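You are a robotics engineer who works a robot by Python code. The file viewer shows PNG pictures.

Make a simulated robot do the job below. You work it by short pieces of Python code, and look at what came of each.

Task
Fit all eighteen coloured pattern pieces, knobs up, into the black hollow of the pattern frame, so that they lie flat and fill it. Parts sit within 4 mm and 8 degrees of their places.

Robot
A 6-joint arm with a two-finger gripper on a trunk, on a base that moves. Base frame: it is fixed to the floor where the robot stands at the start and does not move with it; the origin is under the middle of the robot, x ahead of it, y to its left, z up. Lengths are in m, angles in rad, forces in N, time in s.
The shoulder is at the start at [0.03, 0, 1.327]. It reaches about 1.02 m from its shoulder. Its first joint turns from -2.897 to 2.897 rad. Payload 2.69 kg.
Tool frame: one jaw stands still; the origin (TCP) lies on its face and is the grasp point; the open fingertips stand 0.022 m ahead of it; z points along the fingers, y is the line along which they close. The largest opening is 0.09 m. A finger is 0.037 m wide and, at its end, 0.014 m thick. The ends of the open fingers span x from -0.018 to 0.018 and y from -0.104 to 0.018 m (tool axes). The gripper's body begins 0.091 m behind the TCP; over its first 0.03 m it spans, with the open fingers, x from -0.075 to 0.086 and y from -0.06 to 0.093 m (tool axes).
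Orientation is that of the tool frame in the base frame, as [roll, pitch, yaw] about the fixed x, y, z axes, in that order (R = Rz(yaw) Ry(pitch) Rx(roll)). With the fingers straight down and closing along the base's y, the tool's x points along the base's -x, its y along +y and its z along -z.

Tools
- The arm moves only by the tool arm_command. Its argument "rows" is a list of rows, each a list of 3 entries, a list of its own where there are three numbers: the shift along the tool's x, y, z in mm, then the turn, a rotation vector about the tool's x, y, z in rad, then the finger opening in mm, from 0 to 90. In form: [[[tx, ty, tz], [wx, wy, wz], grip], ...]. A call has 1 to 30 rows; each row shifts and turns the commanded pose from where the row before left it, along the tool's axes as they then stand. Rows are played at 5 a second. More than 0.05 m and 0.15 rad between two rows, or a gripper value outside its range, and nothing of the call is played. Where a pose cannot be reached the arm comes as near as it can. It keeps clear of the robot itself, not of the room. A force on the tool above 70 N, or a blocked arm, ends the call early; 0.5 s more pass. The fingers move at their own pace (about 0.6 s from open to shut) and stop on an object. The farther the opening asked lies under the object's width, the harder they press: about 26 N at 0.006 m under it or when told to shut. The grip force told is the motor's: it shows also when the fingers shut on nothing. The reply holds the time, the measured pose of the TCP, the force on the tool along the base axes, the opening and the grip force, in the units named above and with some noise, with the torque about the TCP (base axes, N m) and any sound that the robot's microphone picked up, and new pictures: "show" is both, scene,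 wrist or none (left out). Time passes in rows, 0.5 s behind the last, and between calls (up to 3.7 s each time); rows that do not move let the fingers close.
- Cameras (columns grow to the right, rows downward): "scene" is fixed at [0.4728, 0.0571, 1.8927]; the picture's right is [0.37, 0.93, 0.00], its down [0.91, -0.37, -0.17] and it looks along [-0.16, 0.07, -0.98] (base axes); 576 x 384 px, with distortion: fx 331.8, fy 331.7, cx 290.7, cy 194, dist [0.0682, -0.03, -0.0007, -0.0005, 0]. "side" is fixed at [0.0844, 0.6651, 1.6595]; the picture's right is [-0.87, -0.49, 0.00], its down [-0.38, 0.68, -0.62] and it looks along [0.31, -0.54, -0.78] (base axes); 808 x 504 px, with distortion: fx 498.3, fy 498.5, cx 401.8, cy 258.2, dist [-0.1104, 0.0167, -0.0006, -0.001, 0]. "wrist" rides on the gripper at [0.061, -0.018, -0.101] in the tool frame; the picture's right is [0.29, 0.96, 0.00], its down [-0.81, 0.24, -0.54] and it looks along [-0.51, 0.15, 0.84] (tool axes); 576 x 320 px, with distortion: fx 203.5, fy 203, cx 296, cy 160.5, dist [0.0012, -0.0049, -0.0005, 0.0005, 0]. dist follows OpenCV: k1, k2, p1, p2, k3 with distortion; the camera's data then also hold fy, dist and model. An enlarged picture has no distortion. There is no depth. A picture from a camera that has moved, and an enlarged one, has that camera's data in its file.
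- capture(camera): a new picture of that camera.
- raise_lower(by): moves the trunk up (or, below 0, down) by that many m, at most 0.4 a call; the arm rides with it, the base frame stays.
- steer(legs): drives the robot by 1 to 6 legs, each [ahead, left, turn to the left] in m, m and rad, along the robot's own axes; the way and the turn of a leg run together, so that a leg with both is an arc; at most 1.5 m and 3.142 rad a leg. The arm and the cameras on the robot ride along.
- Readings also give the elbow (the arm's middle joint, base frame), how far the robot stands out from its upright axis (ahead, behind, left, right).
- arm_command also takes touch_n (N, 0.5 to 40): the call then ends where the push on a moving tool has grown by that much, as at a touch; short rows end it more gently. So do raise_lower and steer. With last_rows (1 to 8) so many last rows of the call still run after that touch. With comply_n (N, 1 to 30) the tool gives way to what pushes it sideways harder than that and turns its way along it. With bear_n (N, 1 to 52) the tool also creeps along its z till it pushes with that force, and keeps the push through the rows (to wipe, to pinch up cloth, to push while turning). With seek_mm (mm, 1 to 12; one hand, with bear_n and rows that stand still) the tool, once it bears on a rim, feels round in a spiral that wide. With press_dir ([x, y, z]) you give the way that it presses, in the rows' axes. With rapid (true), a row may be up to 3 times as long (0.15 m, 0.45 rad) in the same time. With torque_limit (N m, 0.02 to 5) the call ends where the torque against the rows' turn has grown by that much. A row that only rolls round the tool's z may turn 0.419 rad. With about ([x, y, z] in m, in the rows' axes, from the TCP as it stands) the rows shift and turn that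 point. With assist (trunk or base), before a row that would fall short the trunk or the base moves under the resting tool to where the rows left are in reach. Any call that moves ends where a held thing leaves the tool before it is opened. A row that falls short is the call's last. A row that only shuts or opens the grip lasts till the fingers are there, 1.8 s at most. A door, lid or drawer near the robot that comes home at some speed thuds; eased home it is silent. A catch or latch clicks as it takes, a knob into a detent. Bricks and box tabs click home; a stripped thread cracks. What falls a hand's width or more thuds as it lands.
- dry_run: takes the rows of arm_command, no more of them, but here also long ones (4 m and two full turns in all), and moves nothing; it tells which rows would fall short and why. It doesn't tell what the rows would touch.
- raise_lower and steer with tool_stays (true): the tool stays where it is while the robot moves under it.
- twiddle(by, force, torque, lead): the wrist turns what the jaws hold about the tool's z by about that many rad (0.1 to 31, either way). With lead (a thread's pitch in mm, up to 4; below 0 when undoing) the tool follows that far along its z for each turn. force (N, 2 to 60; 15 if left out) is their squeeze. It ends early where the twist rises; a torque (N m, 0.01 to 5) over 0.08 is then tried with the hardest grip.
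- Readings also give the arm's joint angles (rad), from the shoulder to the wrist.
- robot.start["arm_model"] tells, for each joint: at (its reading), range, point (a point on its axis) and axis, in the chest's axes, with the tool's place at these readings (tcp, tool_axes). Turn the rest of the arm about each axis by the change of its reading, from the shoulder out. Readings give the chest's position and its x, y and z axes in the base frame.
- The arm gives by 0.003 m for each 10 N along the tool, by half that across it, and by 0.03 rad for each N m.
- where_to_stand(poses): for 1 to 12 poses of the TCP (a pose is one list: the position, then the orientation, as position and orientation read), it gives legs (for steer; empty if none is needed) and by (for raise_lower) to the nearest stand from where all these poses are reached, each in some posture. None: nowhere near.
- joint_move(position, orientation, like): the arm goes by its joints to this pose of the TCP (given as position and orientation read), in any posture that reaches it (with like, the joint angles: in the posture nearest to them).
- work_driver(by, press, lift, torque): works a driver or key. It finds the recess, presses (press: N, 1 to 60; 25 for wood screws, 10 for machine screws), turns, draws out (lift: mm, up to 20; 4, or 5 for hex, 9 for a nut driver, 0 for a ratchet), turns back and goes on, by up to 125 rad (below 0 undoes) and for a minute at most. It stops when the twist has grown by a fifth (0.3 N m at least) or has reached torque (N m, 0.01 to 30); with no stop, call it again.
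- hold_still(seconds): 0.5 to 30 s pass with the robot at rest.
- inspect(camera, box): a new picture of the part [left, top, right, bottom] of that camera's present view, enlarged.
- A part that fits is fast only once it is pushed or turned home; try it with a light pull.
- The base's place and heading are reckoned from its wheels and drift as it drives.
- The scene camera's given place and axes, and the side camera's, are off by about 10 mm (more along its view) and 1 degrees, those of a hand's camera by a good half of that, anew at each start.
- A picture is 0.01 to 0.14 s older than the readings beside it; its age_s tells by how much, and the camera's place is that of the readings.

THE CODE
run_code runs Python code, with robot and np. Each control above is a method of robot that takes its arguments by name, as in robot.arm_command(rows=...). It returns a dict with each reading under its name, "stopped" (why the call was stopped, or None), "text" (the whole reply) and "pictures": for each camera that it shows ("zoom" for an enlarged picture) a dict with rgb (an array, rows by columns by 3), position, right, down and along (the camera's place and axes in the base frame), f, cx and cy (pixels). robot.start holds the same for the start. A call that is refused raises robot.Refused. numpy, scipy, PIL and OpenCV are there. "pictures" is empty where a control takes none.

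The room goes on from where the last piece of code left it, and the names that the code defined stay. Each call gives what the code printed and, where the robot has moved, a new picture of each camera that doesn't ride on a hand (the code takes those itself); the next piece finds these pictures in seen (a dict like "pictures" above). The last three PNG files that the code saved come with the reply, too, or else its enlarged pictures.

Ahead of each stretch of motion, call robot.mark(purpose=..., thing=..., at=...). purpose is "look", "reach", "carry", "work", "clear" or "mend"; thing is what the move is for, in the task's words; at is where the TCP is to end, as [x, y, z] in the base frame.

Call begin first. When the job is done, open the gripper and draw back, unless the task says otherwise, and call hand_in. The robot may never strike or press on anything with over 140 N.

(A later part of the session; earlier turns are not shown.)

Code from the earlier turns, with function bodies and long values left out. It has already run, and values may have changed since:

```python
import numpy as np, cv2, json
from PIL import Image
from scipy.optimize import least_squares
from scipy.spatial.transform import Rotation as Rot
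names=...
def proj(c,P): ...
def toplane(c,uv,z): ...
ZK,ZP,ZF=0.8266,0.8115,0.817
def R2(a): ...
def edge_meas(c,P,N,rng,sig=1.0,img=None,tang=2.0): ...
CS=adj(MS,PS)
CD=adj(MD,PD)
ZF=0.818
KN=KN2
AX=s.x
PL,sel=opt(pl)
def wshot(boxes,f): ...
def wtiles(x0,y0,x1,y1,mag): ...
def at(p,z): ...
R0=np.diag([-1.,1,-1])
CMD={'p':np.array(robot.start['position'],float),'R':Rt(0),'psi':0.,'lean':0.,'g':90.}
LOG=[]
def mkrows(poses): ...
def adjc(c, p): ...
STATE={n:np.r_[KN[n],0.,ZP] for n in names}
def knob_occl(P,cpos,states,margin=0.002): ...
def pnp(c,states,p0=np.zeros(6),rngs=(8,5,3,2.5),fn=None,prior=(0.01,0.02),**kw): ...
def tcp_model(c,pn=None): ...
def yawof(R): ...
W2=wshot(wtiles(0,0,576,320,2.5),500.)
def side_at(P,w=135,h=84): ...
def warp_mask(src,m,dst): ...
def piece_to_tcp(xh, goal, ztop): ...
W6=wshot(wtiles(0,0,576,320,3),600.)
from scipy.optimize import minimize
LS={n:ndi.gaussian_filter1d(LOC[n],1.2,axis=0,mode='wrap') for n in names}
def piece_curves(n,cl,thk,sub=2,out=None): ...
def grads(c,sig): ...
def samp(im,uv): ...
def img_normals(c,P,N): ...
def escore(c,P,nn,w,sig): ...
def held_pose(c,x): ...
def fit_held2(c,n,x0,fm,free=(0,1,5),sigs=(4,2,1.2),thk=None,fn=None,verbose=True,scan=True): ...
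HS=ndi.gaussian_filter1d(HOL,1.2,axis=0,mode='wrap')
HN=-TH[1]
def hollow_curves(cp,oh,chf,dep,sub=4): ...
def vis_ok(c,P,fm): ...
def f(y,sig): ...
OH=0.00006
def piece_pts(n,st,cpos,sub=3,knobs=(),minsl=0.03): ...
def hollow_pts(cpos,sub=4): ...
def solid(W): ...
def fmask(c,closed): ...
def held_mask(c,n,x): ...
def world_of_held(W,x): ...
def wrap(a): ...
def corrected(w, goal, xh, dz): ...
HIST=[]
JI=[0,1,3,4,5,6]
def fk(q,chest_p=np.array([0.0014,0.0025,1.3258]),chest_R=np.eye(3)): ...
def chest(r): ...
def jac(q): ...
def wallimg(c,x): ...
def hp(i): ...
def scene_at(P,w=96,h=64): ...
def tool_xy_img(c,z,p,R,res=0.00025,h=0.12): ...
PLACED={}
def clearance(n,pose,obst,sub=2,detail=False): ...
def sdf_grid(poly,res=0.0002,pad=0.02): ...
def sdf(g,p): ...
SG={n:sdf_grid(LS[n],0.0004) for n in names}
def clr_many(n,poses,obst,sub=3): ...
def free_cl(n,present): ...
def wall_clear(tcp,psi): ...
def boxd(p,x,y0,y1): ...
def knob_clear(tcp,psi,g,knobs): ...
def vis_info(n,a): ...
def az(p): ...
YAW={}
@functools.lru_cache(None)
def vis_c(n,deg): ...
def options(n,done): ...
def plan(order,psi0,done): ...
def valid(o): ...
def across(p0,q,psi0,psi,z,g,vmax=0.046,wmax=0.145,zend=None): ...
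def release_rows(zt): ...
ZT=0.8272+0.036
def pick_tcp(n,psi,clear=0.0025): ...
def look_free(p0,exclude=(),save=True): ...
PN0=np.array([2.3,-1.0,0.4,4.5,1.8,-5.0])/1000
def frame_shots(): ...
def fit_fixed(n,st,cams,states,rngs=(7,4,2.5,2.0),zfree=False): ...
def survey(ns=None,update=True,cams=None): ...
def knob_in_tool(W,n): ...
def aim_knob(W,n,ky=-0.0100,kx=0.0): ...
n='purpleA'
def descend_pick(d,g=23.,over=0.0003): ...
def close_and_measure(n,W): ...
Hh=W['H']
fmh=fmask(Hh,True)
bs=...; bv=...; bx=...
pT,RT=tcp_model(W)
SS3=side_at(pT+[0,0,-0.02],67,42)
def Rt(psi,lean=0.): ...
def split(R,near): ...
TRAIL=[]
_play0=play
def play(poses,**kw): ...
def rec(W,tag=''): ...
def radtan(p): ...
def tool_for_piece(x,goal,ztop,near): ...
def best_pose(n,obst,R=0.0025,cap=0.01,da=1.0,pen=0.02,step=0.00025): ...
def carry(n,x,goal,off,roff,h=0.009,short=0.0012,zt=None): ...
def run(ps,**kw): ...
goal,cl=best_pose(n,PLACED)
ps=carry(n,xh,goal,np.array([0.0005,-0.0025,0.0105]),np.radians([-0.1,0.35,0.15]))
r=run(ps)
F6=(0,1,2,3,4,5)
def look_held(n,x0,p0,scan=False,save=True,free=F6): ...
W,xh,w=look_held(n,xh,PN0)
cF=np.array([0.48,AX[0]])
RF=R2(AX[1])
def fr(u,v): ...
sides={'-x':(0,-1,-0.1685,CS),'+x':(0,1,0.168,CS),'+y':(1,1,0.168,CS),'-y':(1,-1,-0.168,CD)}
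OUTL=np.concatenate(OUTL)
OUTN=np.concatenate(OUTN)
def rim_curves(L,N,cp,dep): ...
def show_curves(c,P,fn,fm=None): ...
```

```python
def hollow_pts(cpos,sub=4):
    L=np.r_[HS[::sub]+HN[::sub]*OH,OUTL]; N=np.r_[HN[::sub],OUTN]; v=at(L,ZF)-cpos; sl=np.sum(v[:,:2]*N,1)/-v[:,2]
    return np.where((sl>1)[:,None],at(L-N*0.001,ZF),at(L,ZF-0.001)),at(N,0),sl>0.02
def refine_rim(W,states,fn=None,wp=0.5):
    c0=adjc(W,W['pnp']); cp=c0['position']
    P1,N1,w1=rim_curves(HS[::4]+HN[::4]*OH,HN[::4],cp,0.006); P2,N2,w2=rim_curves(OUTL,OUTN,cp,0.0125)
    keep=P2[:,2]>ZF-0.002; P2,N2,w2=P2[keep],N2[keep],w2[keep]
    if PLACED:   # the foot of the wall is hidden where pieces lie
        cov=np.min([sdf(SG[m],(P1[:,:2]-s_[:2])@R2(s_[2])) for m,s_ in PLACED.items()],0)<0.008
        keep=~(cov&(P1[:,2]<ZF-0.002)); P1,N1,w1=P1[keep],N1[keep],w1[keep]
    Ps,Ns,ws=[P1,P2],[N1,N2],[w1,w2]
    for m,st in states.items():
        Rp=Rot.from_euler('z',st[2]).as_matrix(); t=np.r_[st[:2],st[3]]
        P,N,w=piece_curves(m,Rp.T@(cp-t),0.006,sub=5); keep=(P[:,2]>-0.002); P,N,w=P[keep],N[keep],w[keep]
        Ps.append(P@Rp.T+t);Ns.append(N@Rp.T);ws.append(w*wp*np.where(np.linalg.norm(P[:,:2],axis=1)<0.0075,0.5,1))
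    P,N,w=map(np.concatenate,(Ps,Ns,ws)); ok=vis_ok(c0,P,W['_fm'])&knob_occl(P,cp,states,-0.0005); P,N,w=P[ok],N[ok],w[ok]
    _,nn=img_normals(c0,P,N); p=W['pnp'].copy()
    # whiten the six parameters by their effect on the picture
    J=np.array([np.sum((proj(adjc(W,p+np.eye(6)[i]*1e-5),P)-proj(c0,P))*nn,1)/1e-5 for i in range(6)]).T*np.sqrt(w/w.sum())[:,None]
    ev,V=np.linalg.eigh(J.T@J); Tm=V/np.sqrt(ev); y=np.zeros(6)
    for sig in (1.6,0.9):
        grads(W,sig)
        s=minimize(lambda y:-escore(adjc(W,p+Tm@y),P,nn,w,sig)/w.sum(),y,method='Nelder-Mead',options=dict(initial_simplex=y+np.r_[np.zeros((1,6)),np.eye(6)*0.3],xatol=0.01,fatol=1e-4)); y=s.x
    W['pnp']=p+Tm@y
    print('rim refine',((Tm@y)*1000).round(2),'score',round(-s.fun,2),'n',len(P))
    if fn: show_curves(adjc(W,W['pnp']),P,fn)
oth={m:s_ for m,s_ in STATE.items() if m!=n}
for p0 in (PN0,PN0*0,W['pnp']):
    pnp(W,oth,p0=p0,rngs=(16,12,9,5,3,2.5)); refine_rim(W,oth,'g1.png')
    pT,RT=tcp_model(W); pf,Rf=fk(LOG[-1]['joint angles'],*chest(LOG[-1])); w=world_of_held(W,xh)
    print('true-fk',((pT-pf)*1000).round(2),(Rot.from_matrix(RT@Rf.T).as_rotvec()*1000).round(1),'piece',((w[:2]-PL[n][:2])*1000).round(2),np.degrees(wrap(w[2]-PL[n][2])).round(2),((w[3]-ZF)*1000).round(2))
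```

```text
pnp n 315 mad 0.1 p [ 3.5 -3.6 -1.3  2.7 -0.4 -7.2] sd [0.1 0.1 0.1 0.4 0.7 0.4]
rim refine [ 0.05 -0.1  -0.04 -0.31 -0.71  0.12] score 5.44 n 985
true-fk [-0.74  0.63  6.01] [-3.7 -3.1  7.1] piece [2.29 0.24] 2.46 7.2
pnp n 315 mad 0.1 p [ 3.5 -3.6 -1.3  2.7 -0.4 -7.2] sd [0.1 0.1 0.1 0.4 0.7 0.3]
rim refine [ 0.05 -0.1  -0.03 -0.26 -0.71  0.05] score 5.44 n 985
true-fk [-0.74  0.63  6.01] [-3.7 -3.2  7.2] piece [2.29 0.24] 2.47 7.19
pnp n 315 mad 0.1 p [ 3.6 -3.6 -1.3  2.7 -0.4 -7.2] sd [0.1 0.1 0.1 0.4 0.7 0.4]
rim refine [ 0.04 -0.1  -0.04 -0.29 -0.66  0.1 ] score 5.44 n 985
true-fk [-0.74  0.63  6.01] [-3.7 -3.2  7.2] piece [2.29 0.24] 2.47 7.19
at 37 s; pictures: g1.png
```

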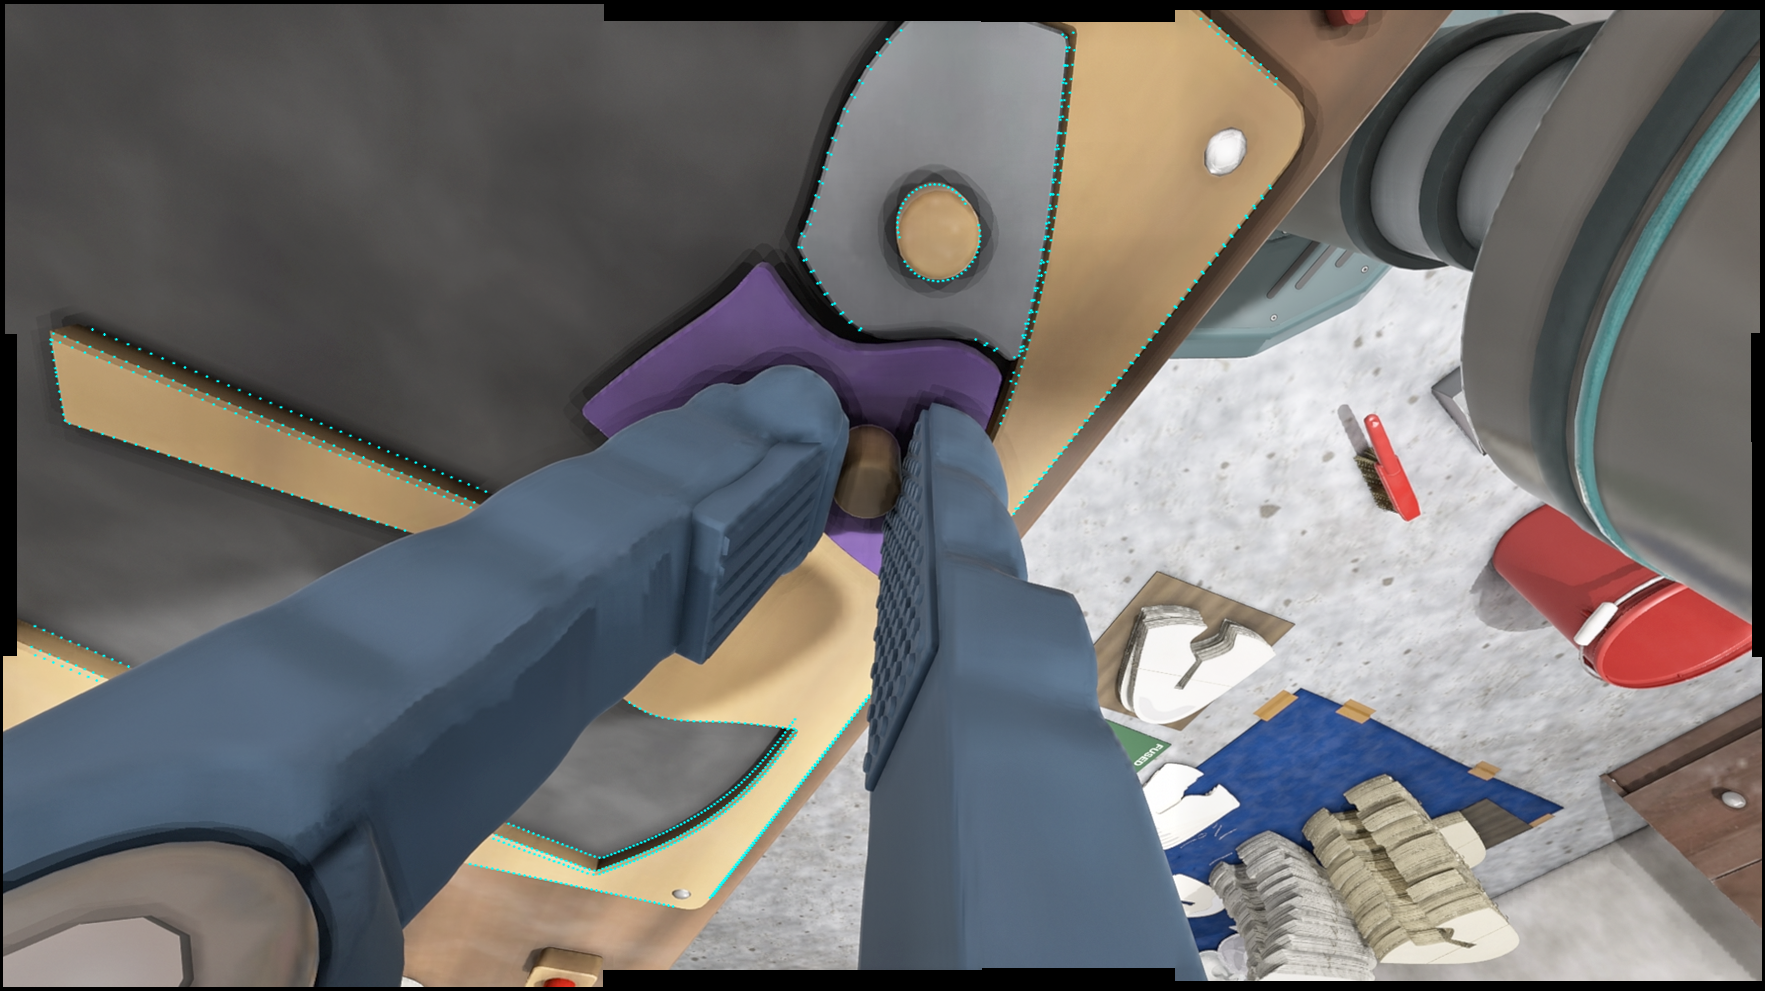

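```python
rec(W,'hoverplace'); HIST.pop(-2)
_pnp0=pnp
def look_held(n,x0,p0,scan=False,save=True,free=F6):
    W=wshot(wtiles(0,0,576,320,3),600.)
    t,Rp=held_pose(W,x0); uv=proj(W,at(LS[n][::6],0)@Rp.T+t); uv=(uv-[W['cx'],W['cy']])/W['f']*203.5+[296,160.5]
    lo=np.maximum(uv.min(0)-12,0); hi=np.minimum(uv.max(0)+12,[576,225]); hi=np.maximum(hi,lo+[100,60])
    Hh=wshot(wtiles(int(lo[0]),int(lo[1]),int(hi[0]),int(hi[1]),6),1200.); fm=fmask(Hh,True)
    c=[fit_held2(Hh,n,x0,fm,free=free,scan=False,sigs=(3,1.8,1.2),verbose=False)]
    x1,_=fit_held2(Hh,n,x0,fm,scan=True,sigs=(5,3),verbose=False)
    c.append(fit_held2(Hh,n,x1,fm,free=free,scan=False,sigs=(4,2.5,1.2),verbose=False))
    x,sc=fit_held2(Hh,n,max(c,key=lambda t:t[1])[0],fm,free=free,scan=False,sigs=(1.2,))
    W['_fm']=fmask(W,True)|held_mask(W,n,x); oth={m:s_ for m,s_ in STATE.items() if m!=n}
    pnp(W,oth,p0=p0,rngs=(16,12,9,5,3,2.5)); refine_rim(W,oth,'g1.png' if save else None)
    if save: Image.fromarray(Hh['_vis']).save('g2.png')
    w=world_of_held(W,x); pT,RT=tcp_model(W); t,Rp=held_pose(adjc(W,W['pnp']),x)
    zb=(at(LS[n][::6],0)@Rp.T+t)[:,2]-ZF; pf,Rf=fk(LOG[-1]['joint angles'],*chest(LOG[-1]))
    print('piece-nominal mm',((w[:2]-PL[n][:2])*1000).round(2),'deg',np.degrees(wrap(w[2]-PL[n][2])).round(2),'top-ZF',((w[3]-ZF)*1000).round(2),'(%.1f..%.1f)'%(zb.min()*1000,zb.max()*1000),'| true-cmd',((pT-CMD['p'])*1000).round(2),np.degrees(Rot.from_matrix(RT@CMD['R'].T).as_rotvec()).round(2),'true-fk',((pT-pf)*1000).round(1),(Rot.from_matrix(RT@Rf.T).as_rotvec()*1000).round(1))
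    if w[1]>0.15: print('clearance',clearance(n,w,PLACED,detail=True))
    W['H']=Hh
    return W,x,w
def corrected(W,x,goal,ztop,level=1.0):
    t,Rp=held_pose(adjc(W,W['pnp']),x); pT,RT=tcp_model(W)
    rv=Rot.from_matrix(Rot.from_euler('z',goal[2]).as_matrix()@Rp.T).as_rotvec(); rv[:2]*=level; dR=Rot.from_rotvec(rv).as_matrix()
    pnew=np.r_[goal[:2],ztop]-dR@(t-pT)
    psi,lean=split(dR@CMD['R'],CMD['psi'])
    return CMD['p']+(pnew-pT),psi,lean
def blend(q,psi,lean,us,zs=None):
    p0=CMD['p']; zs=zs or us
    return [[p0+(q-p0)*np.array([u,u,z]),CMD['psi']+(psi-CMD['psi'])*u,CMD['lean']+(lean-CMD['lean'])*u,CMD['g']] for u,z in zip(us,zs)]
q,psi,lean=corrected(W,xh,goal,w[3]+0.0003,level=0)
print((q-CMD['p'])*1000,np.degrees(psi-CMD['psi']),np.degrees(lean))
r=play(blend(q,psi,lean,[0.5,1.0])); print(r['joint angles'])
W,xh,w=look_held(n,xh,W['pnp']); rec(W,'corr')
```

```text
[-1.8373  0.0721  0.3   ] -2.468955833469496 [-2.0704  0.6481]
t 37.7 pos [0.3464, 0.2514, 0.8442] err [2.2 2.1 4.6] [ 0.05  0.15 -0.05] F [-0.2, -0.4, 0.1] gap 0.0129 10.5 stop None
[-0.665, 0.553, 0.0, 2.246, 0.023, 0.379, -1.115]
held purpleA mm [ 0.11 -8.04 24.78] deg [ 3.05 -0.38  1.71] n 408 score 4.506
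pnp n 326 mad 0.09 p [ 2.8 -3.9 -0.4  3.6  0.5 -5.7] sd [0.1 0.1 0.1 0.4 0.7 0.4]
rim refine [ 0.18 -0.1   0.01 -0.1  -1.28 -0.13] score 5.49 n 979
piece-nominal mm [-0.45  0.68] deg 0.24 top-ZF 8.17 (7.6..9.2) | true-cmd [ 1.38 -0.01 11.61] [-0.03 -0.1   0.32] true-fk [-0.9  0.9  5.8] [-3.7 -3.6  7.4]
clearance {'wall': -0.25, 'greyA': 1.75}
at 38 s; pictures: scene, side, g1.png, g2.png
```

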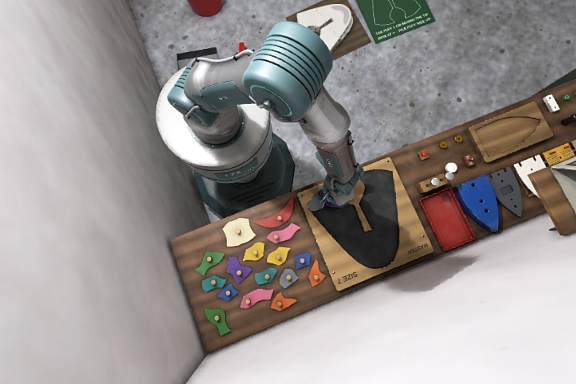

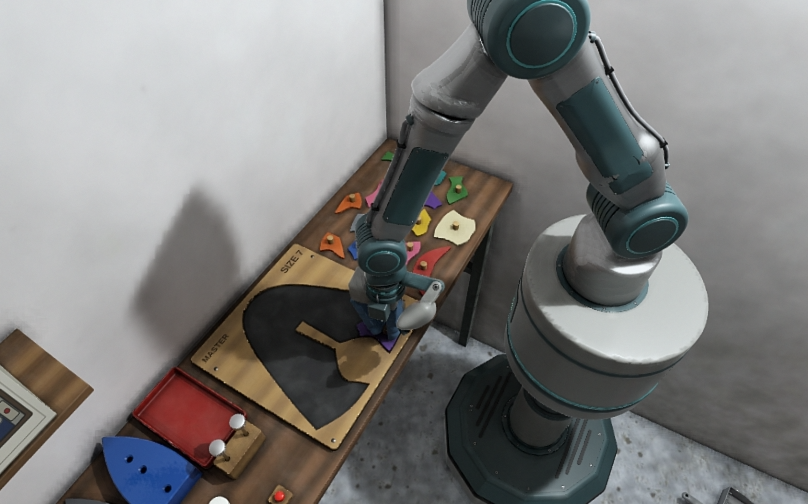

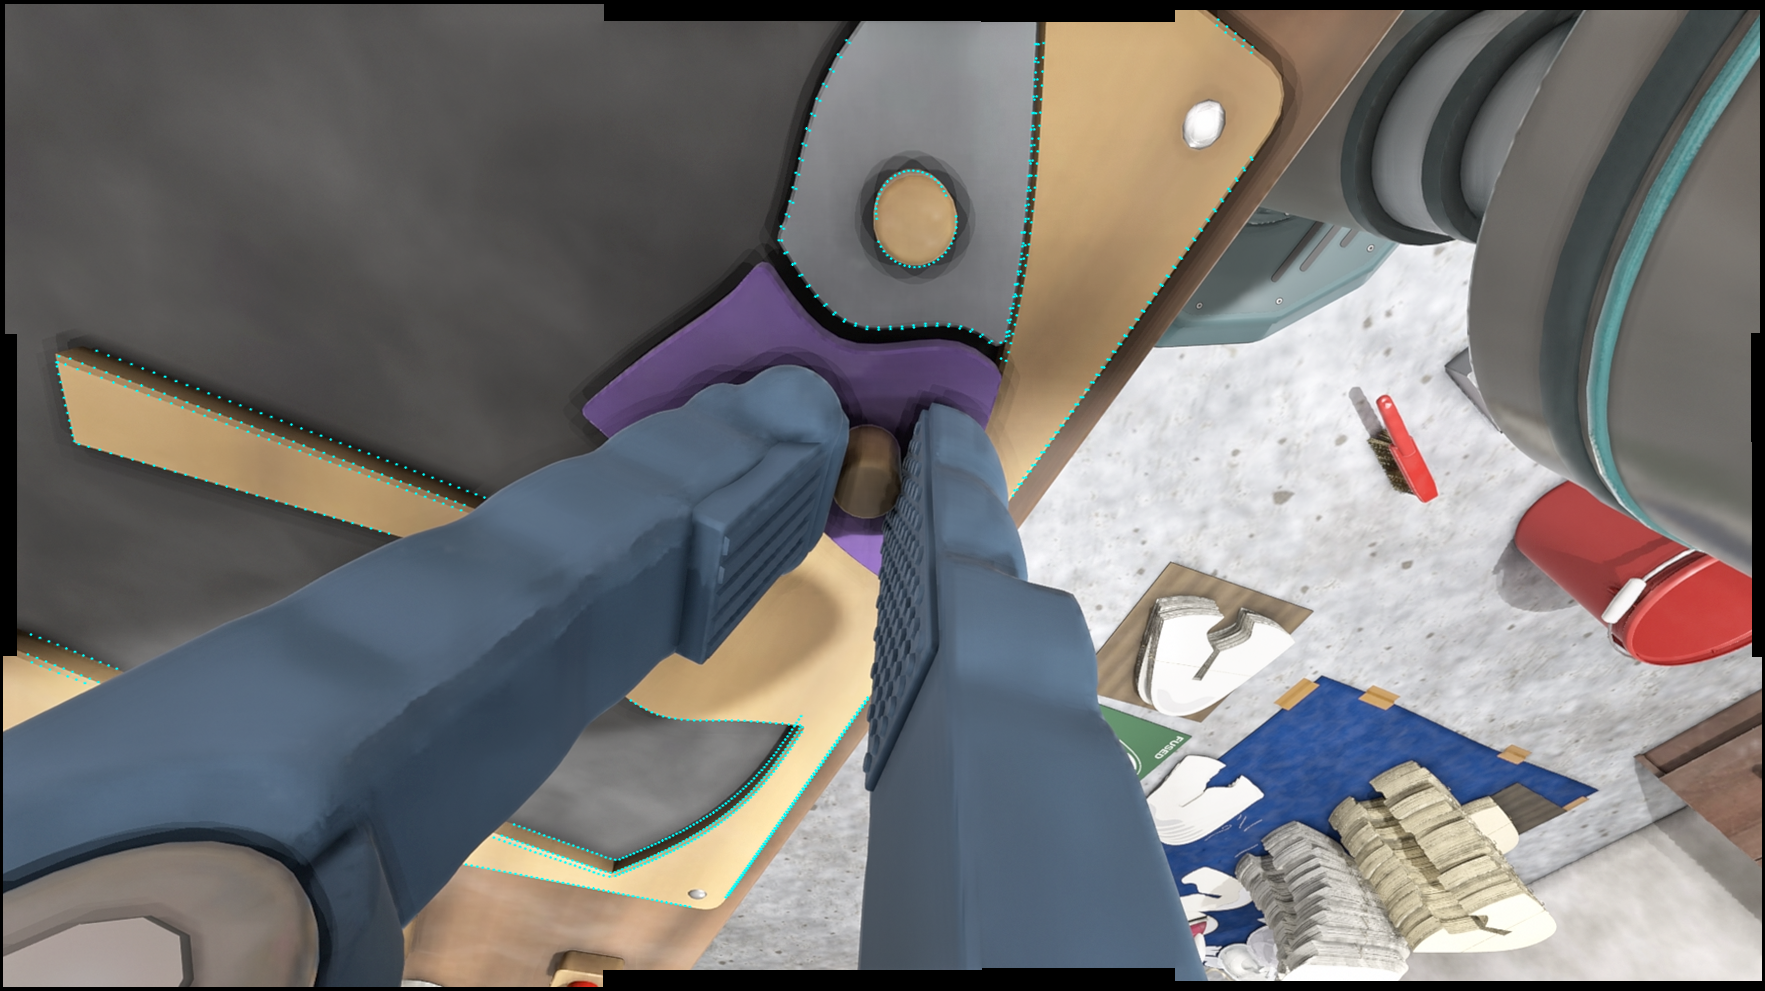

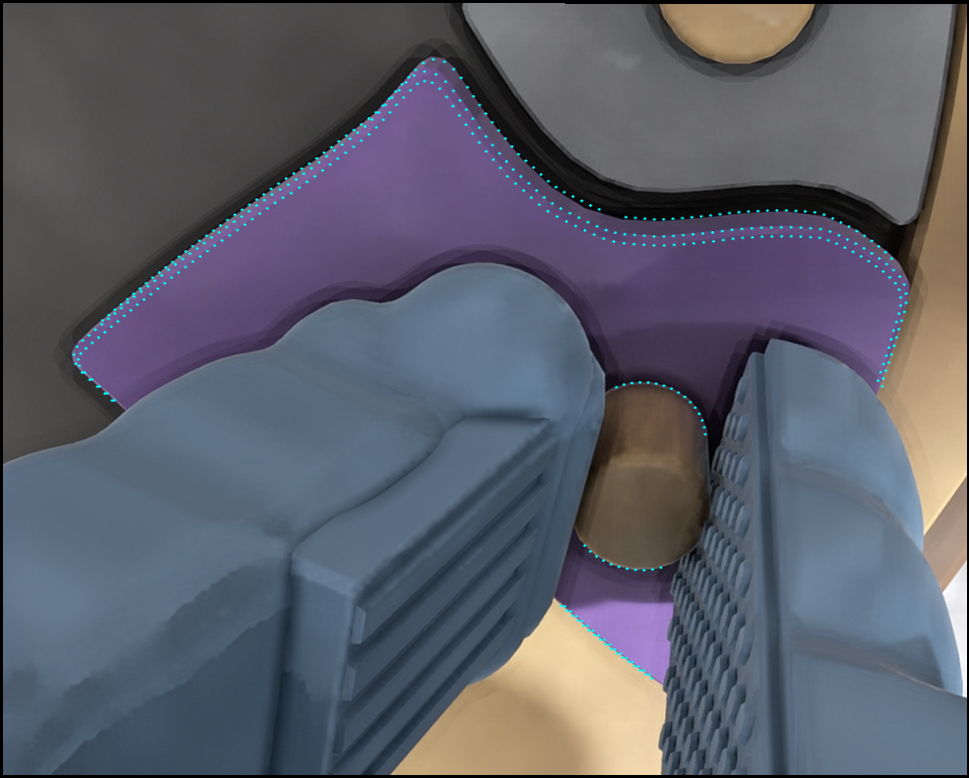

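```python
def ik(p,R,q0,ch):
    q=np.array(q0,float)
    for _ in range(8):
        pf,Rf=fk(q,*ch); e=np.r_[p-pf,Rot.from_matrix(R@Rf.T).as_rotvec()]; J=jac(q)
        q[JI]+=np.linalg.solve(J.T@J+1e-8*np.eye(6),J.T@e)
    return q
CH0=(np.array([0.003,0.0,1.0996]),np.eye(3))
def report(H):
    prev=None
    for h in H:
        q=np.array(h['r']['joint angles']); qc=ik(h['cmd'],h['Rc'],q,CH0); qt=ik(h['true'],h['Rt'],q,CH0)
        s='%-11s read-cmd %s true-cmd %s'%(h['tag'],((q-qc)[JI]*1000).round(1),((qt-qc)[JI]*1000).round(1))
        if prev is not None: s+=' dcmd %s'%(((qc-prev)[JI]*1000).round(1))
        print(s,h['r']['chest position']); prev=qc
report([h for h in HIST if h['r']['chest position'][2]<1.15])
```

```text
trunk       read-cmd [  2.2 -13.   -7.8   2.9  24.6  -0.5] true-cmd [ -6.4 -23.1 -13.5 -12.5  43.3  15.2] [0.0029, -0.0014, 1.0996]
hoverpick   read-cmd [ -2.4 -14.   -6.2   3.9  22.1   0.9] true-cmd [-10.  -24.2  -9.8 -16.2  40.7  22.8] dcmd [  6.6  86.    5.5  -3.  -91.5  -3.4] [0.003, -0.0015, 1.0995]
down        read-cmd [ -1.  -16.   -5.7   5.1  25.5   0.3] true-cmd [-10.4 -27.1  -8.3 -21.9  42.4  29.8] dcmd [  3.6  58.   -5.5  -3.2 -52.4  -0.4] [0.0031, -0.0015, 1.0995]
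hoverplace  read-cmd [ 12.6 -20.9   4.3  10.5  10.4 -17.4] true-cmd [  4.6 -26.6   0.   -2.   22.8  -4.6] dcmd [-1145.7    22.9  -172.     24.6   189.1  -689.3] [0.0037, 0.002, 1.0978]
corr        read-cmd [ 10.6 -22.5   2.9   7.7  16.7 -15.9] true-cmd [  1.1 -27.9  -1.1  -5.6  28.   -1.3] dcmd [-2.  -2.4  4.4  4.8 -2.2 40.5] [0.0035, 0.0021, 1.0978]
at 38 s; pictures: none, as the robot has not moved
```

```python
def lower(W,xh,w,goal,zend=-0.0003,level=1.0,touch=3.0,slide=None):
    q,psi,lean=corrected(W,xh,goal,ZF+zend,level=level); p0=CMD['p'].copy(); D=p0[2]-q[2]
    zs=[0.0004/D]+list(np.arange(0.0016,D-0.0008,0.0018)/D)+[1.0]
    us=[0.7]+[1.0]*(len(zs)-1)
    zoff=LOG[-1]['position'][2]-p0[2]
    r=play(blend(q,psi,lean,us,zs),touch_n=touch)
    if r['stopped']: CMD['p'][2]=r['position'][2]-zoff
    return r
g2=goal+np.array([-0.0001,0.0,0])
r=lower(W,xh,w,g2,level=0.7); print(r['joint angles'])
W,xh,w=look_held(n,xh,W['pnp']); rec(W,'in')
```

```text
t 39.5 pos [0.3482, 0.249, 0.8369] err [2.8 0.4 5.7] [ 0.09 -0.02 -0.5 ] F [1.3, -0.1, 0.3] gap 0.0129 10.8 stop stopped in row 6: the force on the tool changed by as much as was asked; the commanded pose now lies on the row's line, as far along as the tool got
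[-0.656, 0.578, 0.0, 2.238, 0.044, 0.37, -1.134]
held purpleA mm [ 0.12 -8.   24.4 ] deg [ 2.65 -1.16  1.87] n 402 score 4.359
pnp n 286 mad 0.12 p [ 3.8 -3.1 -1.9  3.8  1.1 -4.8] sd [0.1 0.1 0.1 0.3 0.6 0.3]
rim refine [ 0.1  -0.1  -0.   -0.17 -0.96 -0.17] score 5.37 n 928
piece-nominal mm [ 1.31 -0.18] deg -0.13 top-ZF 0.09 (-0.3..0.5) | true-cmd [ 2.21 -0.18 10.51] [ 0.03 -0.36  0.04] true-fk [-0.4  1.3  6.3] [-2.3 -5.3  8.4]
clearance {'wall': 0.34, 'greyA': 0.14}
at 40 s; pictures: scene, side, g1.png, g2.png
```

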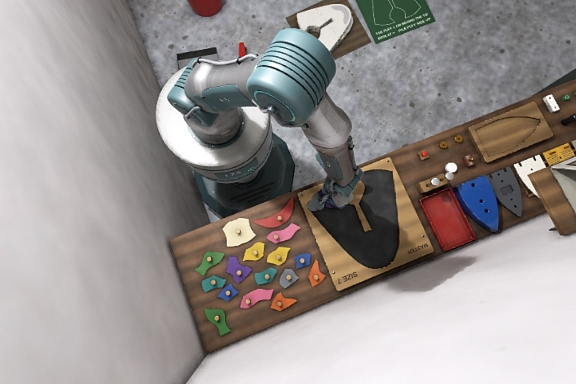

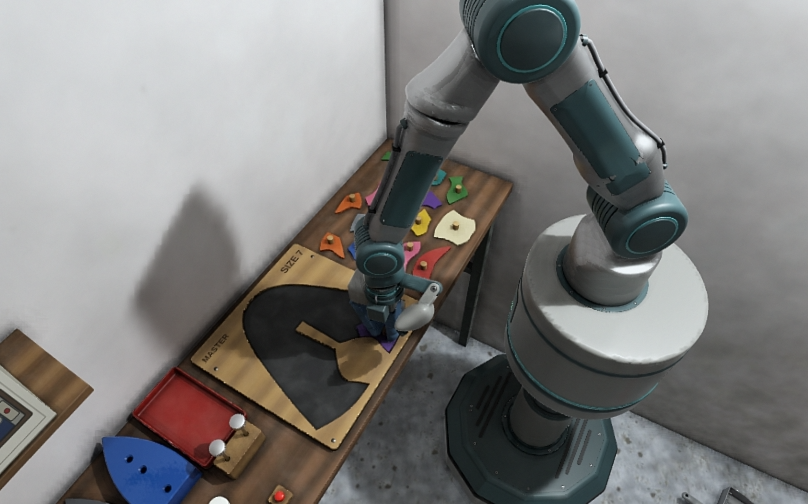

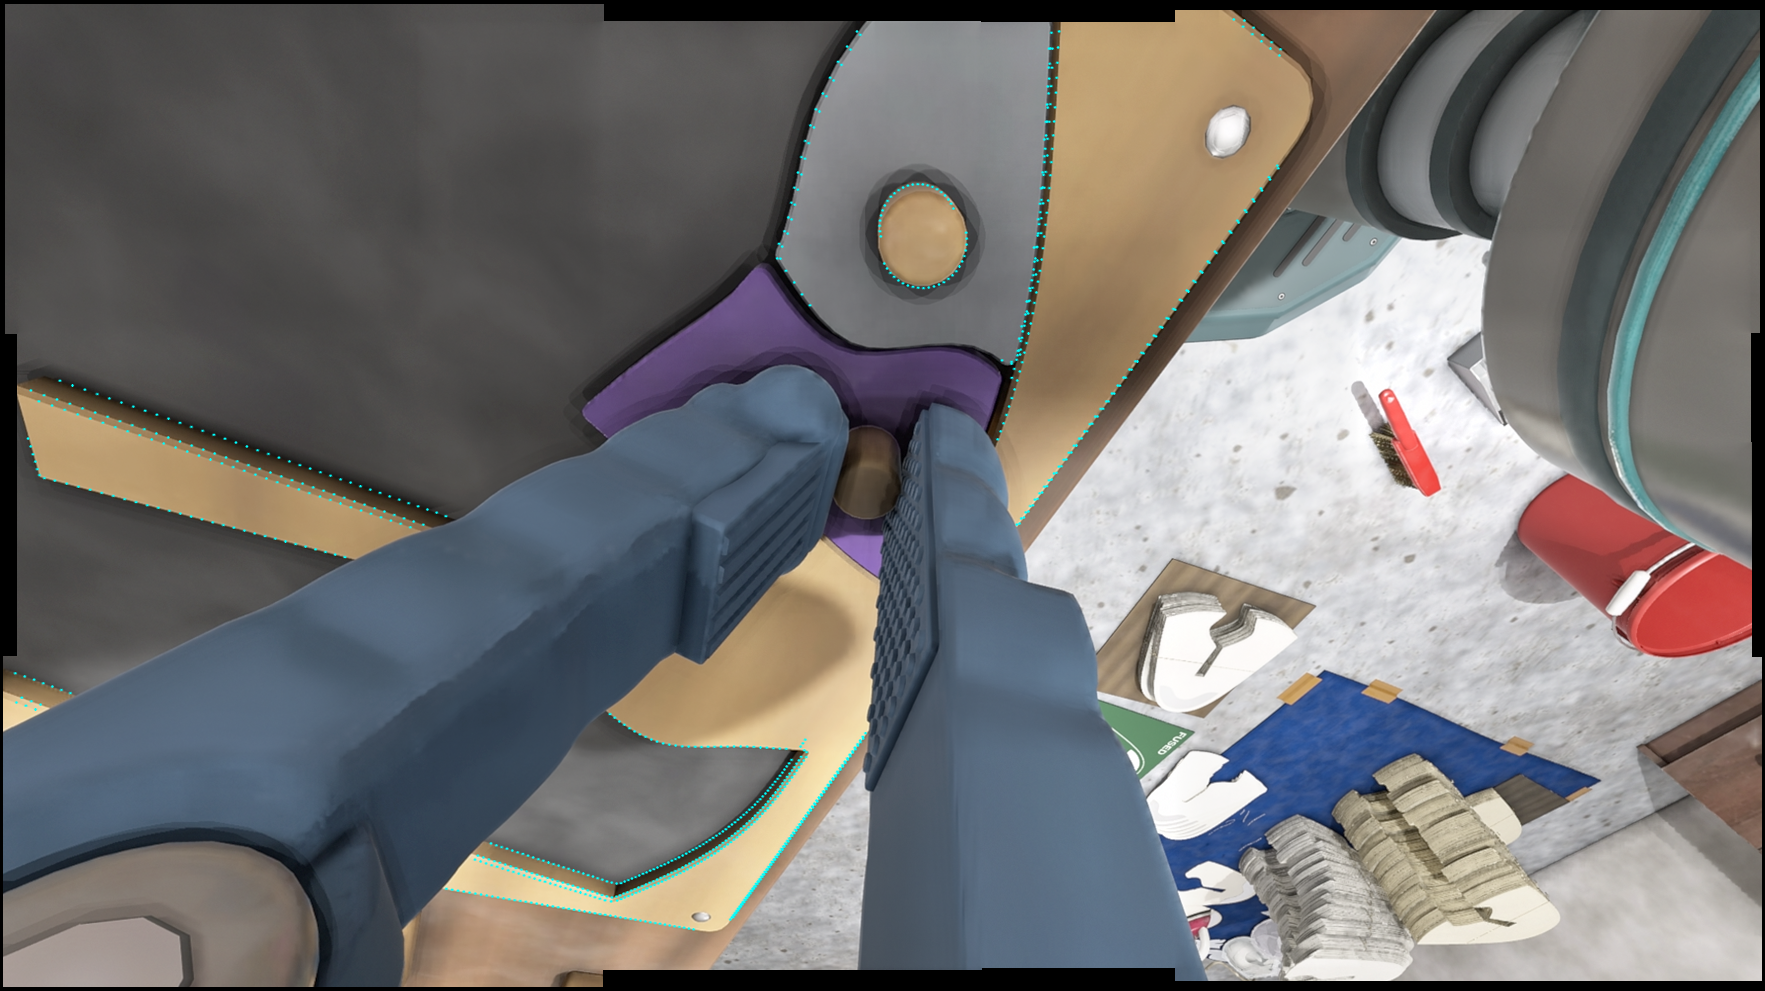

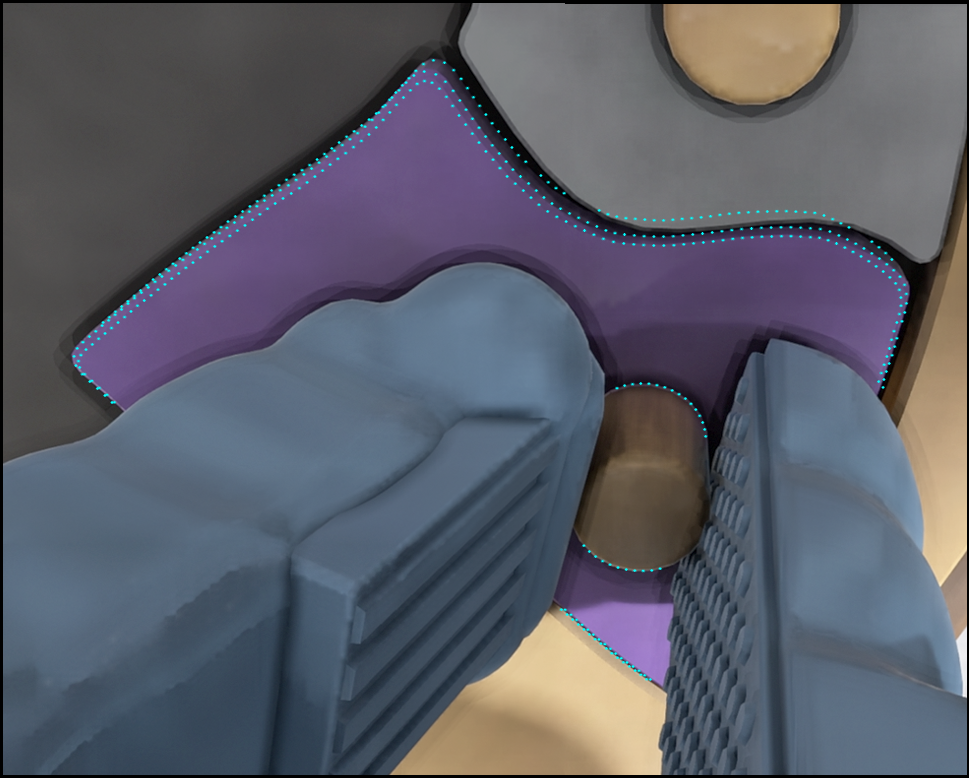

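```python
def slide(W,xh,w,goal,dz=0.0,touch=3.0,step=0.0008,level=0.0):
    q,psi,lean=corrected(W,xh,goal,w[3]+dz,level=level); p0=CMD['p'].copy()
    k_=max(2,int(np.ceil(np.linalg.norm(q-p0)/step)))
    r=play(blend(q,psi,lean,list(np.arange(1,k_+1)/k_)),touch_n=touch)
    return r
r=slide(W,xh,w,PL[n]+np.array([-0.0002,0.0001,0]))
W,xh,w=look_held(n,xh,W['pnp'],save=False); rec(W,'slide')
```

```text
t 40.3 pos [0.3463, 0.2503, 0.8361] err [2.4 1.4 3.8] [ 0.09 -0.02 -0.63] F [-0.1, 0.4, 0.4] gap 0.0129 11.1 stop None
held purpleA mm [ 0.14 -7.99 24.38] deg [ 2.69 -1.02  1.92] n 381 score 4.463
pnp n 281 mad 0.12 p [ 3.9 -4.8 -1.9  4.   0.6 -6.2] sd [0.1 0.1 0.1 0.4 0.6 0.3]
rim refine [ 0.2  -0.15 -0.13  0.09 -1.21 -0.39] score 5.46 n 919
piece-nominal mm [-0.31  0.62] deg -0.09 top-ZF 0.05 (-0.3..0.4) | true-cmd [ 2.09  0.39 10.45] [ 0.   -0.36 -0.1 ] true-fk [-1.3  0.4  5.6] [-3.8 -2.4  6.4]
clearance {'wall': -0.18, 'greyA': 1.69}
at 40 s; pictures: scene, side, 557_zoom.png, 558_zoom.png, 559_zoom.png
```

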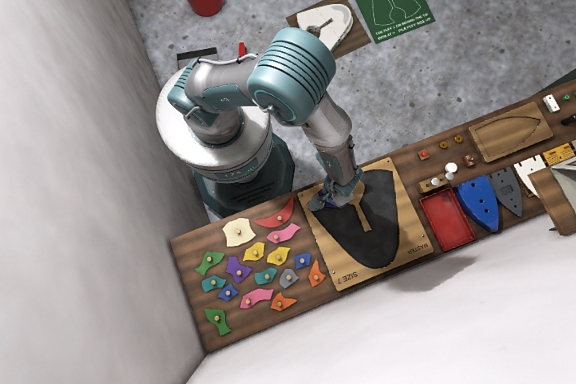

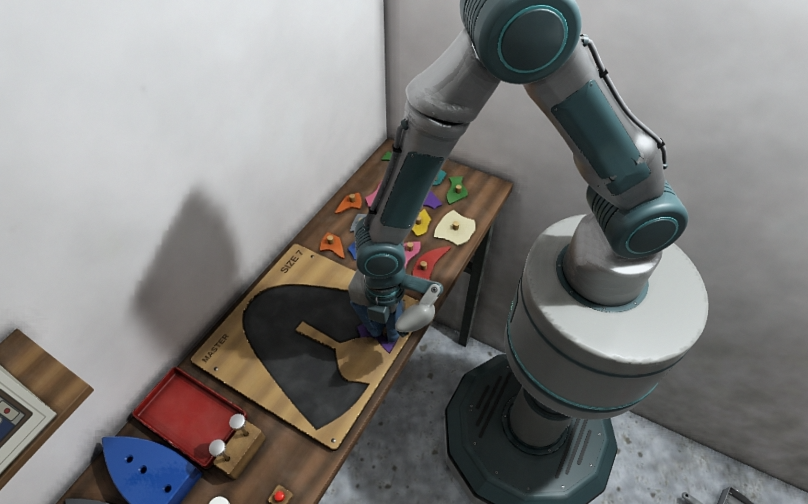

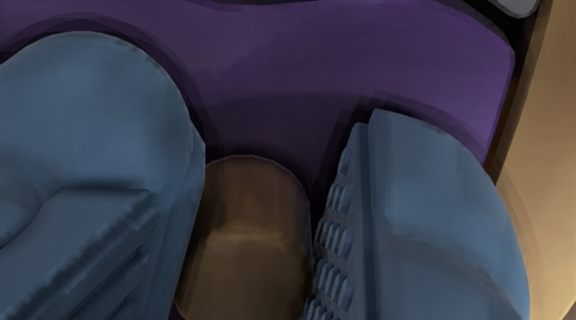

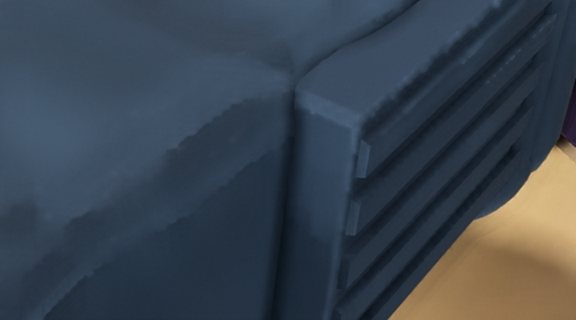

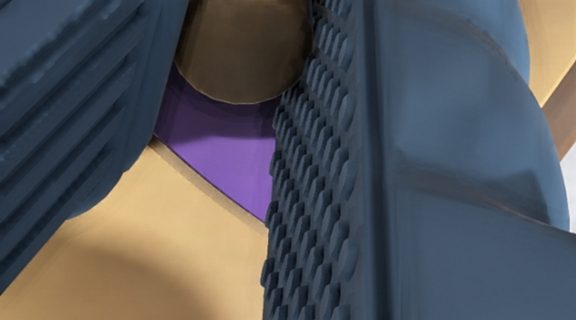

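```python
def settle(n,w):
    STATE[n]=np.r_[w[:3],ZF]; PLACED[n]=STATE[n]
settle(n,w)
LEAN=np.radians([-2.7,0.3])
HP3=np.array([(0.016,-0.067,-0.075),(-0.017,-0.067,-0.075),(-0.025,-0.06,-0.13),(0.026,-0.06,-0.13),(-0.025,-0.06,-0.09),(-0.046,-0.018,-0.11),(-0.046,0.018,-0.11),(-0.076,0.048,-0.14),(-0.046,0.088,-0.17),(-0.005,0.099,-0.175),(0.012,0.09,-0.175),(0.088,-0.015,-0.115),(0.075,-0.035,-0.115)]+[(0.038*np.cos(a),0.038*np.sin(a),-0.17) for a in np.arange(0,6.28,0.4)])
def wall3(tcp,psi,lean,detail=False):
    R=Rt(psi,lean); P=HP3@R.T+tcp; er,et=radtan(tcp); c=tcp-0.238*R[:,2]
    P=np.r_[P,[c+a*0.035*er+b*0.04*et for a in (-1,1) for b in (-1,1)]]
    f=0.672+0.0047*(0.42-P[:,1])-P[:,0]; s=P[:,1]+0.29
    return (round(f.min()*1000,1),int(f.argmin()),round(s.min()*1000,1),int(s.argmin())) if detail else min(f.min(),s.min())
for ps_ in (10,15,20,25,30,35):
    for kx in (0,-0.006):
        psi=np.radians(ps_); t=np.r_[PL['red'][:2]+[0.001,0],ZF]-Rt(psi,LEAN)@[kx,-0.008,0.024]; print(ps_,kx,wall3(t,psi,LEAN,True),end='; ')
    print()
for ps_ in (15,20,25,30,35):
    for kx in (0,-0.006):
        psi=np.radians(ps_); t=np.r_[KN['orangeB'],ZP]-Rt(psi,LEAN)@[kx,-0.010,0.023]; print('oB',ps_,kx,wall3(t,psi,LEAN,True),end='; ')
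    print()
for ps_ in (-10,0,10,20):
    for ln in (LEAN,0):
        psi=np.radians(ps_); t=np.r_[KN['greenB'],ZP]-Rt(psi,ln)@[0,-0.010,0.023]; print('gB',ps_,wall3(t,psi,ln,True),end='; ')
    print()
kp=[STATE[m][:2] for m in names if m!='red' and m not in PLACED]
for ps_ in (25,30,35,40,45):
    psi=np.radians(ps_); t=np.r_[KN['red'],ZP]-Rt(psi)@[-0.006,-0.010,0.023]; print(ps_,round(knob_clear(t,psi,0.022,kp)*1000,1),end='; ')
```

```text
10 0 (np.float64(-9.5), 7, np.float64(547.3), 0); 10 -0.006 (np.float64(-3.6), 7, np.float64(546.2), 0); 
15 0 (np.float64(-4.0), 7, np.float64(547.2), 0); 15 -0.006 (np.float64(1.8), 7, np.float64(545.6), 0); 
20 0 (np.float64(2.0), 7, np.float64(547.6), 0); 20 -0.006 (np.float64(7.6), 7, np.float64(545.5), 0); 
25 0 (np.float64(4.9), 31, np.float64(548.3), 3); 25 -0.006 (np.float64(10.4), 31, np.float64(545.8), 3); 
30 0 (np.float64(4.6), 31, np.float64(546.4), 12); 30 -0.006 (np.float64(9.8), 31, np.float64(543.4), 12); 
35 0 (np.float64(3.1), 2, np.float64(542.5), 12); 35 -0.006 (np.float64(8.1), 2, np.float64(539.1), 12); 
oB 15 0 (np.float64(-1.7), 7, np.float64(200.1), 0); oB 15 -0.006 (np.float64(4.1), 7, np.float64(198.5), 0); 
oB 20 0 (np.float64(4.5), 7, np.float64(200.4), 0); oB 20 -0.006 (np.float64(10.1), 7, np.float64(198.3), 0); 
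oB 25 0 (np.float64(11.1), 7, np.float64(201.1), 3); oB 25 -0.006 (np.float64(16.5), 7, np.float64(198.5), 3); 
oB 30 0 (np.float64(9.1), 2, np.float64(199.1), 12); oB 30 -0.006 (np.float64(14.3), 2, np.float64(196.1), 12); 
oB 35 0 (np.float64(6.1), 2, np.float64(195.1), 12); oB 35 -0.006 (np.float64(11.0), 2, np.float64(191.7), 12); 
gB -10 (np.float64(9.0), 7, np.float64(9.2), 1); gB -10 (np.float64(8.5), 7, np.float64(13.8), 1); 
gB 0 (np.float64(16.5), 7, np.float64(11.3), 0); gB 0 (np.float64(17.3), 7, np.float64(15.8), 0); 
gB 10 (np.float64(26.3), 7, np.float64(9.5), 0); gB 10 (np.float64(28.5), 7, np.float64(13.9), 0); 
gB 20 (np.float64(38.2), 7, np.float64(9.7), 0); gB 20 (np.float64(41.6), 7, np.float64(13.8), 0); 
25 16.5; 30 13.8; 35 11.9; 40 10.8; 45 10.8;
at 40 s; pictures: none, as the robot has not moved
```

```python
YAW['red']=(np.radians(36),np.radians(26)); YAW['orangeB']=(np.radians(26),np.radians(86)); KX={m:0. for m in names}; KX['red']=-0.006; KX['orangeB']=-0.005
OA=np.array([0.0030,-0.0003,0.0105]); OB=np.array([0.0005,0.0016,0]); RA=np.radians([0.27,0.12,0.12]); RB=np.radians([-0.346,0.353,0])
def offs(p,psi):
    Rz=Rot.from_euler('z',psi).as_matrix(); return OA+Rz@OB,RA+Rz@RB
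def to_cmd(p,R,near):
    o,ro=offs(p,yawof(R)); psi,lean=split(Rot.from_rotvec(-ro).as_matrix()@R,near); return p-o,psi,lean
def release(n):
    p=CMD['p'].copy(); psi=CMD['psi']; ln=CMD['lean']; a=p+CMD['R'][:,1]*0.0022+[0,0,0.002]
    ps=[[p,psi,ln,18.],[a,psi,ln,18.],[a+[0,0,0.010],psi,ln,18.],[a+[0,0,0.024],psi,ln,18.]]
    robot.mark(purpose='clear',thing=n[:-1].rstrip('AB')+' pattern piece' if n[-1] in 'AB' else n+' pattern piece',at=[float(v) for v in ps[-1][0]])
    return play(ps)
def thing(n): return (n[:-1] if n[-1] in 'AB' else n)+' pattern piece'
GOPEN=22.
def reach(n):
    R=Rt(YAW[n][0],LEAN); p=np.r_[STATE[n][:2],ZP]-R@[KX[n],-0.0103,0.023]
    q,psi,lean=to_cmd(p,R,YAW[n][0]); zt=q[2]+0.040; h=q+[0,0,0.021]
    A=across(CMD['p'],q,CMD['psi'],psi,zt,GOPEN); l0=np.array(CMD['lean'])*np.ones(2)
    for i,a in enumerate(A): a[2]=l0+(lean-l0)*(i+1)/len(A)
    A[-1][0][2]=zt-0.004
    ps=A+[[h+[0,0,b],psi,lean,GOPEN] for b in (0.006,0.0015,0)]
    wc=min(wall3(a[0]+OA,a[1],a[2]) for a in ps); dr=robot.dry_run(rows=mkrows(ps[:30]))['text']; print('rows',len(ps),'wall',round(wc*1000,1),dr)
    assert wc>0.006 and dr.startswith('every')
    robot.mark(purpose='reach',thing=thing(n),at=[float(v) for v in q])
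    return run(ps)
def aim_knob(W,n,ky=-0.0103):
    pT,RT=tcp_model(W); d=np.r_[STATE[n][:2],ZP]-(pT+RT@[KX[n],ky,0.023])
    d[2]=ZP-(pT+RT@[0,0.001,0.023])[2]
    print('to go',(d*1000).round(2),'tilt',np.degrees(split(RT,CMD['psi'])[1]).round(2)); return d
def look_free(p0,exclude=(),save=True):
    W=wshot(wtiles(0,0,576,320,3),600.); W['_fm']=fmask(W,False)
    pnp(W,{m:s_ for m,s_ in STATE.items() if m not in exclude},p0=p0,rngs=(16,12,9,5,3,2.5),fn='g1.png' if save else None)
    pT,RT=tcp_model(W); pf,Rf=fk(LOG[-1]['joint angles'],*chest(LOG[-1]))
    print('true-cmd',((pT-CMD['p'])*1000).round(2),np.degrees(Rot.from_matrix(RT@CMD['R'].T).as_rotvec()).round(2),'true-fk',((pT-pf)*1000).round(2),(Rot.from_matrix(RT@Rf.T).as_rotvec()*1000).round(1))
    return W
release(n); n='red'; CUR=n; r=reach(n)
cams=survey()
W=look_free(PN0); rec(W,'hoverpick'); d=aim_knob(W,n)
```

```text
t 42.0 pos [0.3456, 0.2499, 0.8635] err [3.8 1.4 5.1] [ 0.08  0.04 -0.63] F [0.1, -0.1, 0.1] gap 0.0177 0.0 stop None
rows 13 wall 243.2 every row is in reach
t 44.9 pos [0.3584, 0.0719, 0.8499] err [ 1.6 -0.8  4.4] [ 0.2   0.06 -0.39] F [0.2, 0.7, -0.1] gap 0.0217 0.1 stop None
greyA    off [-0.62 -1.06] -0.19 moved [ 0.04 -0.02] -0.13 z -0.24 [0.65, 0.93]
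purpleA  off [0.72 0.49] 0.44 moved [ 1.04 -0.13] 0.53 z -0.11 [0.87, 0.73]
pnp n 826 mad 0.33 p [-0.1 -2.1 -1.1  2.4  2.4 -6.3] sd [0.1 0.1 0.1 0.4 0.3 0.2]
true-cmd [ 2.27 -1.48 11.3 ] [0.04 0.19 0.  ] true-fk [1.72 2.49 6.21] [-4.7  1.5  6.1]
to go [  0.2    2.68 -22.37] tilt [-2.9   0.14]
at 45 s; pictures: scene, side, g1.png
```

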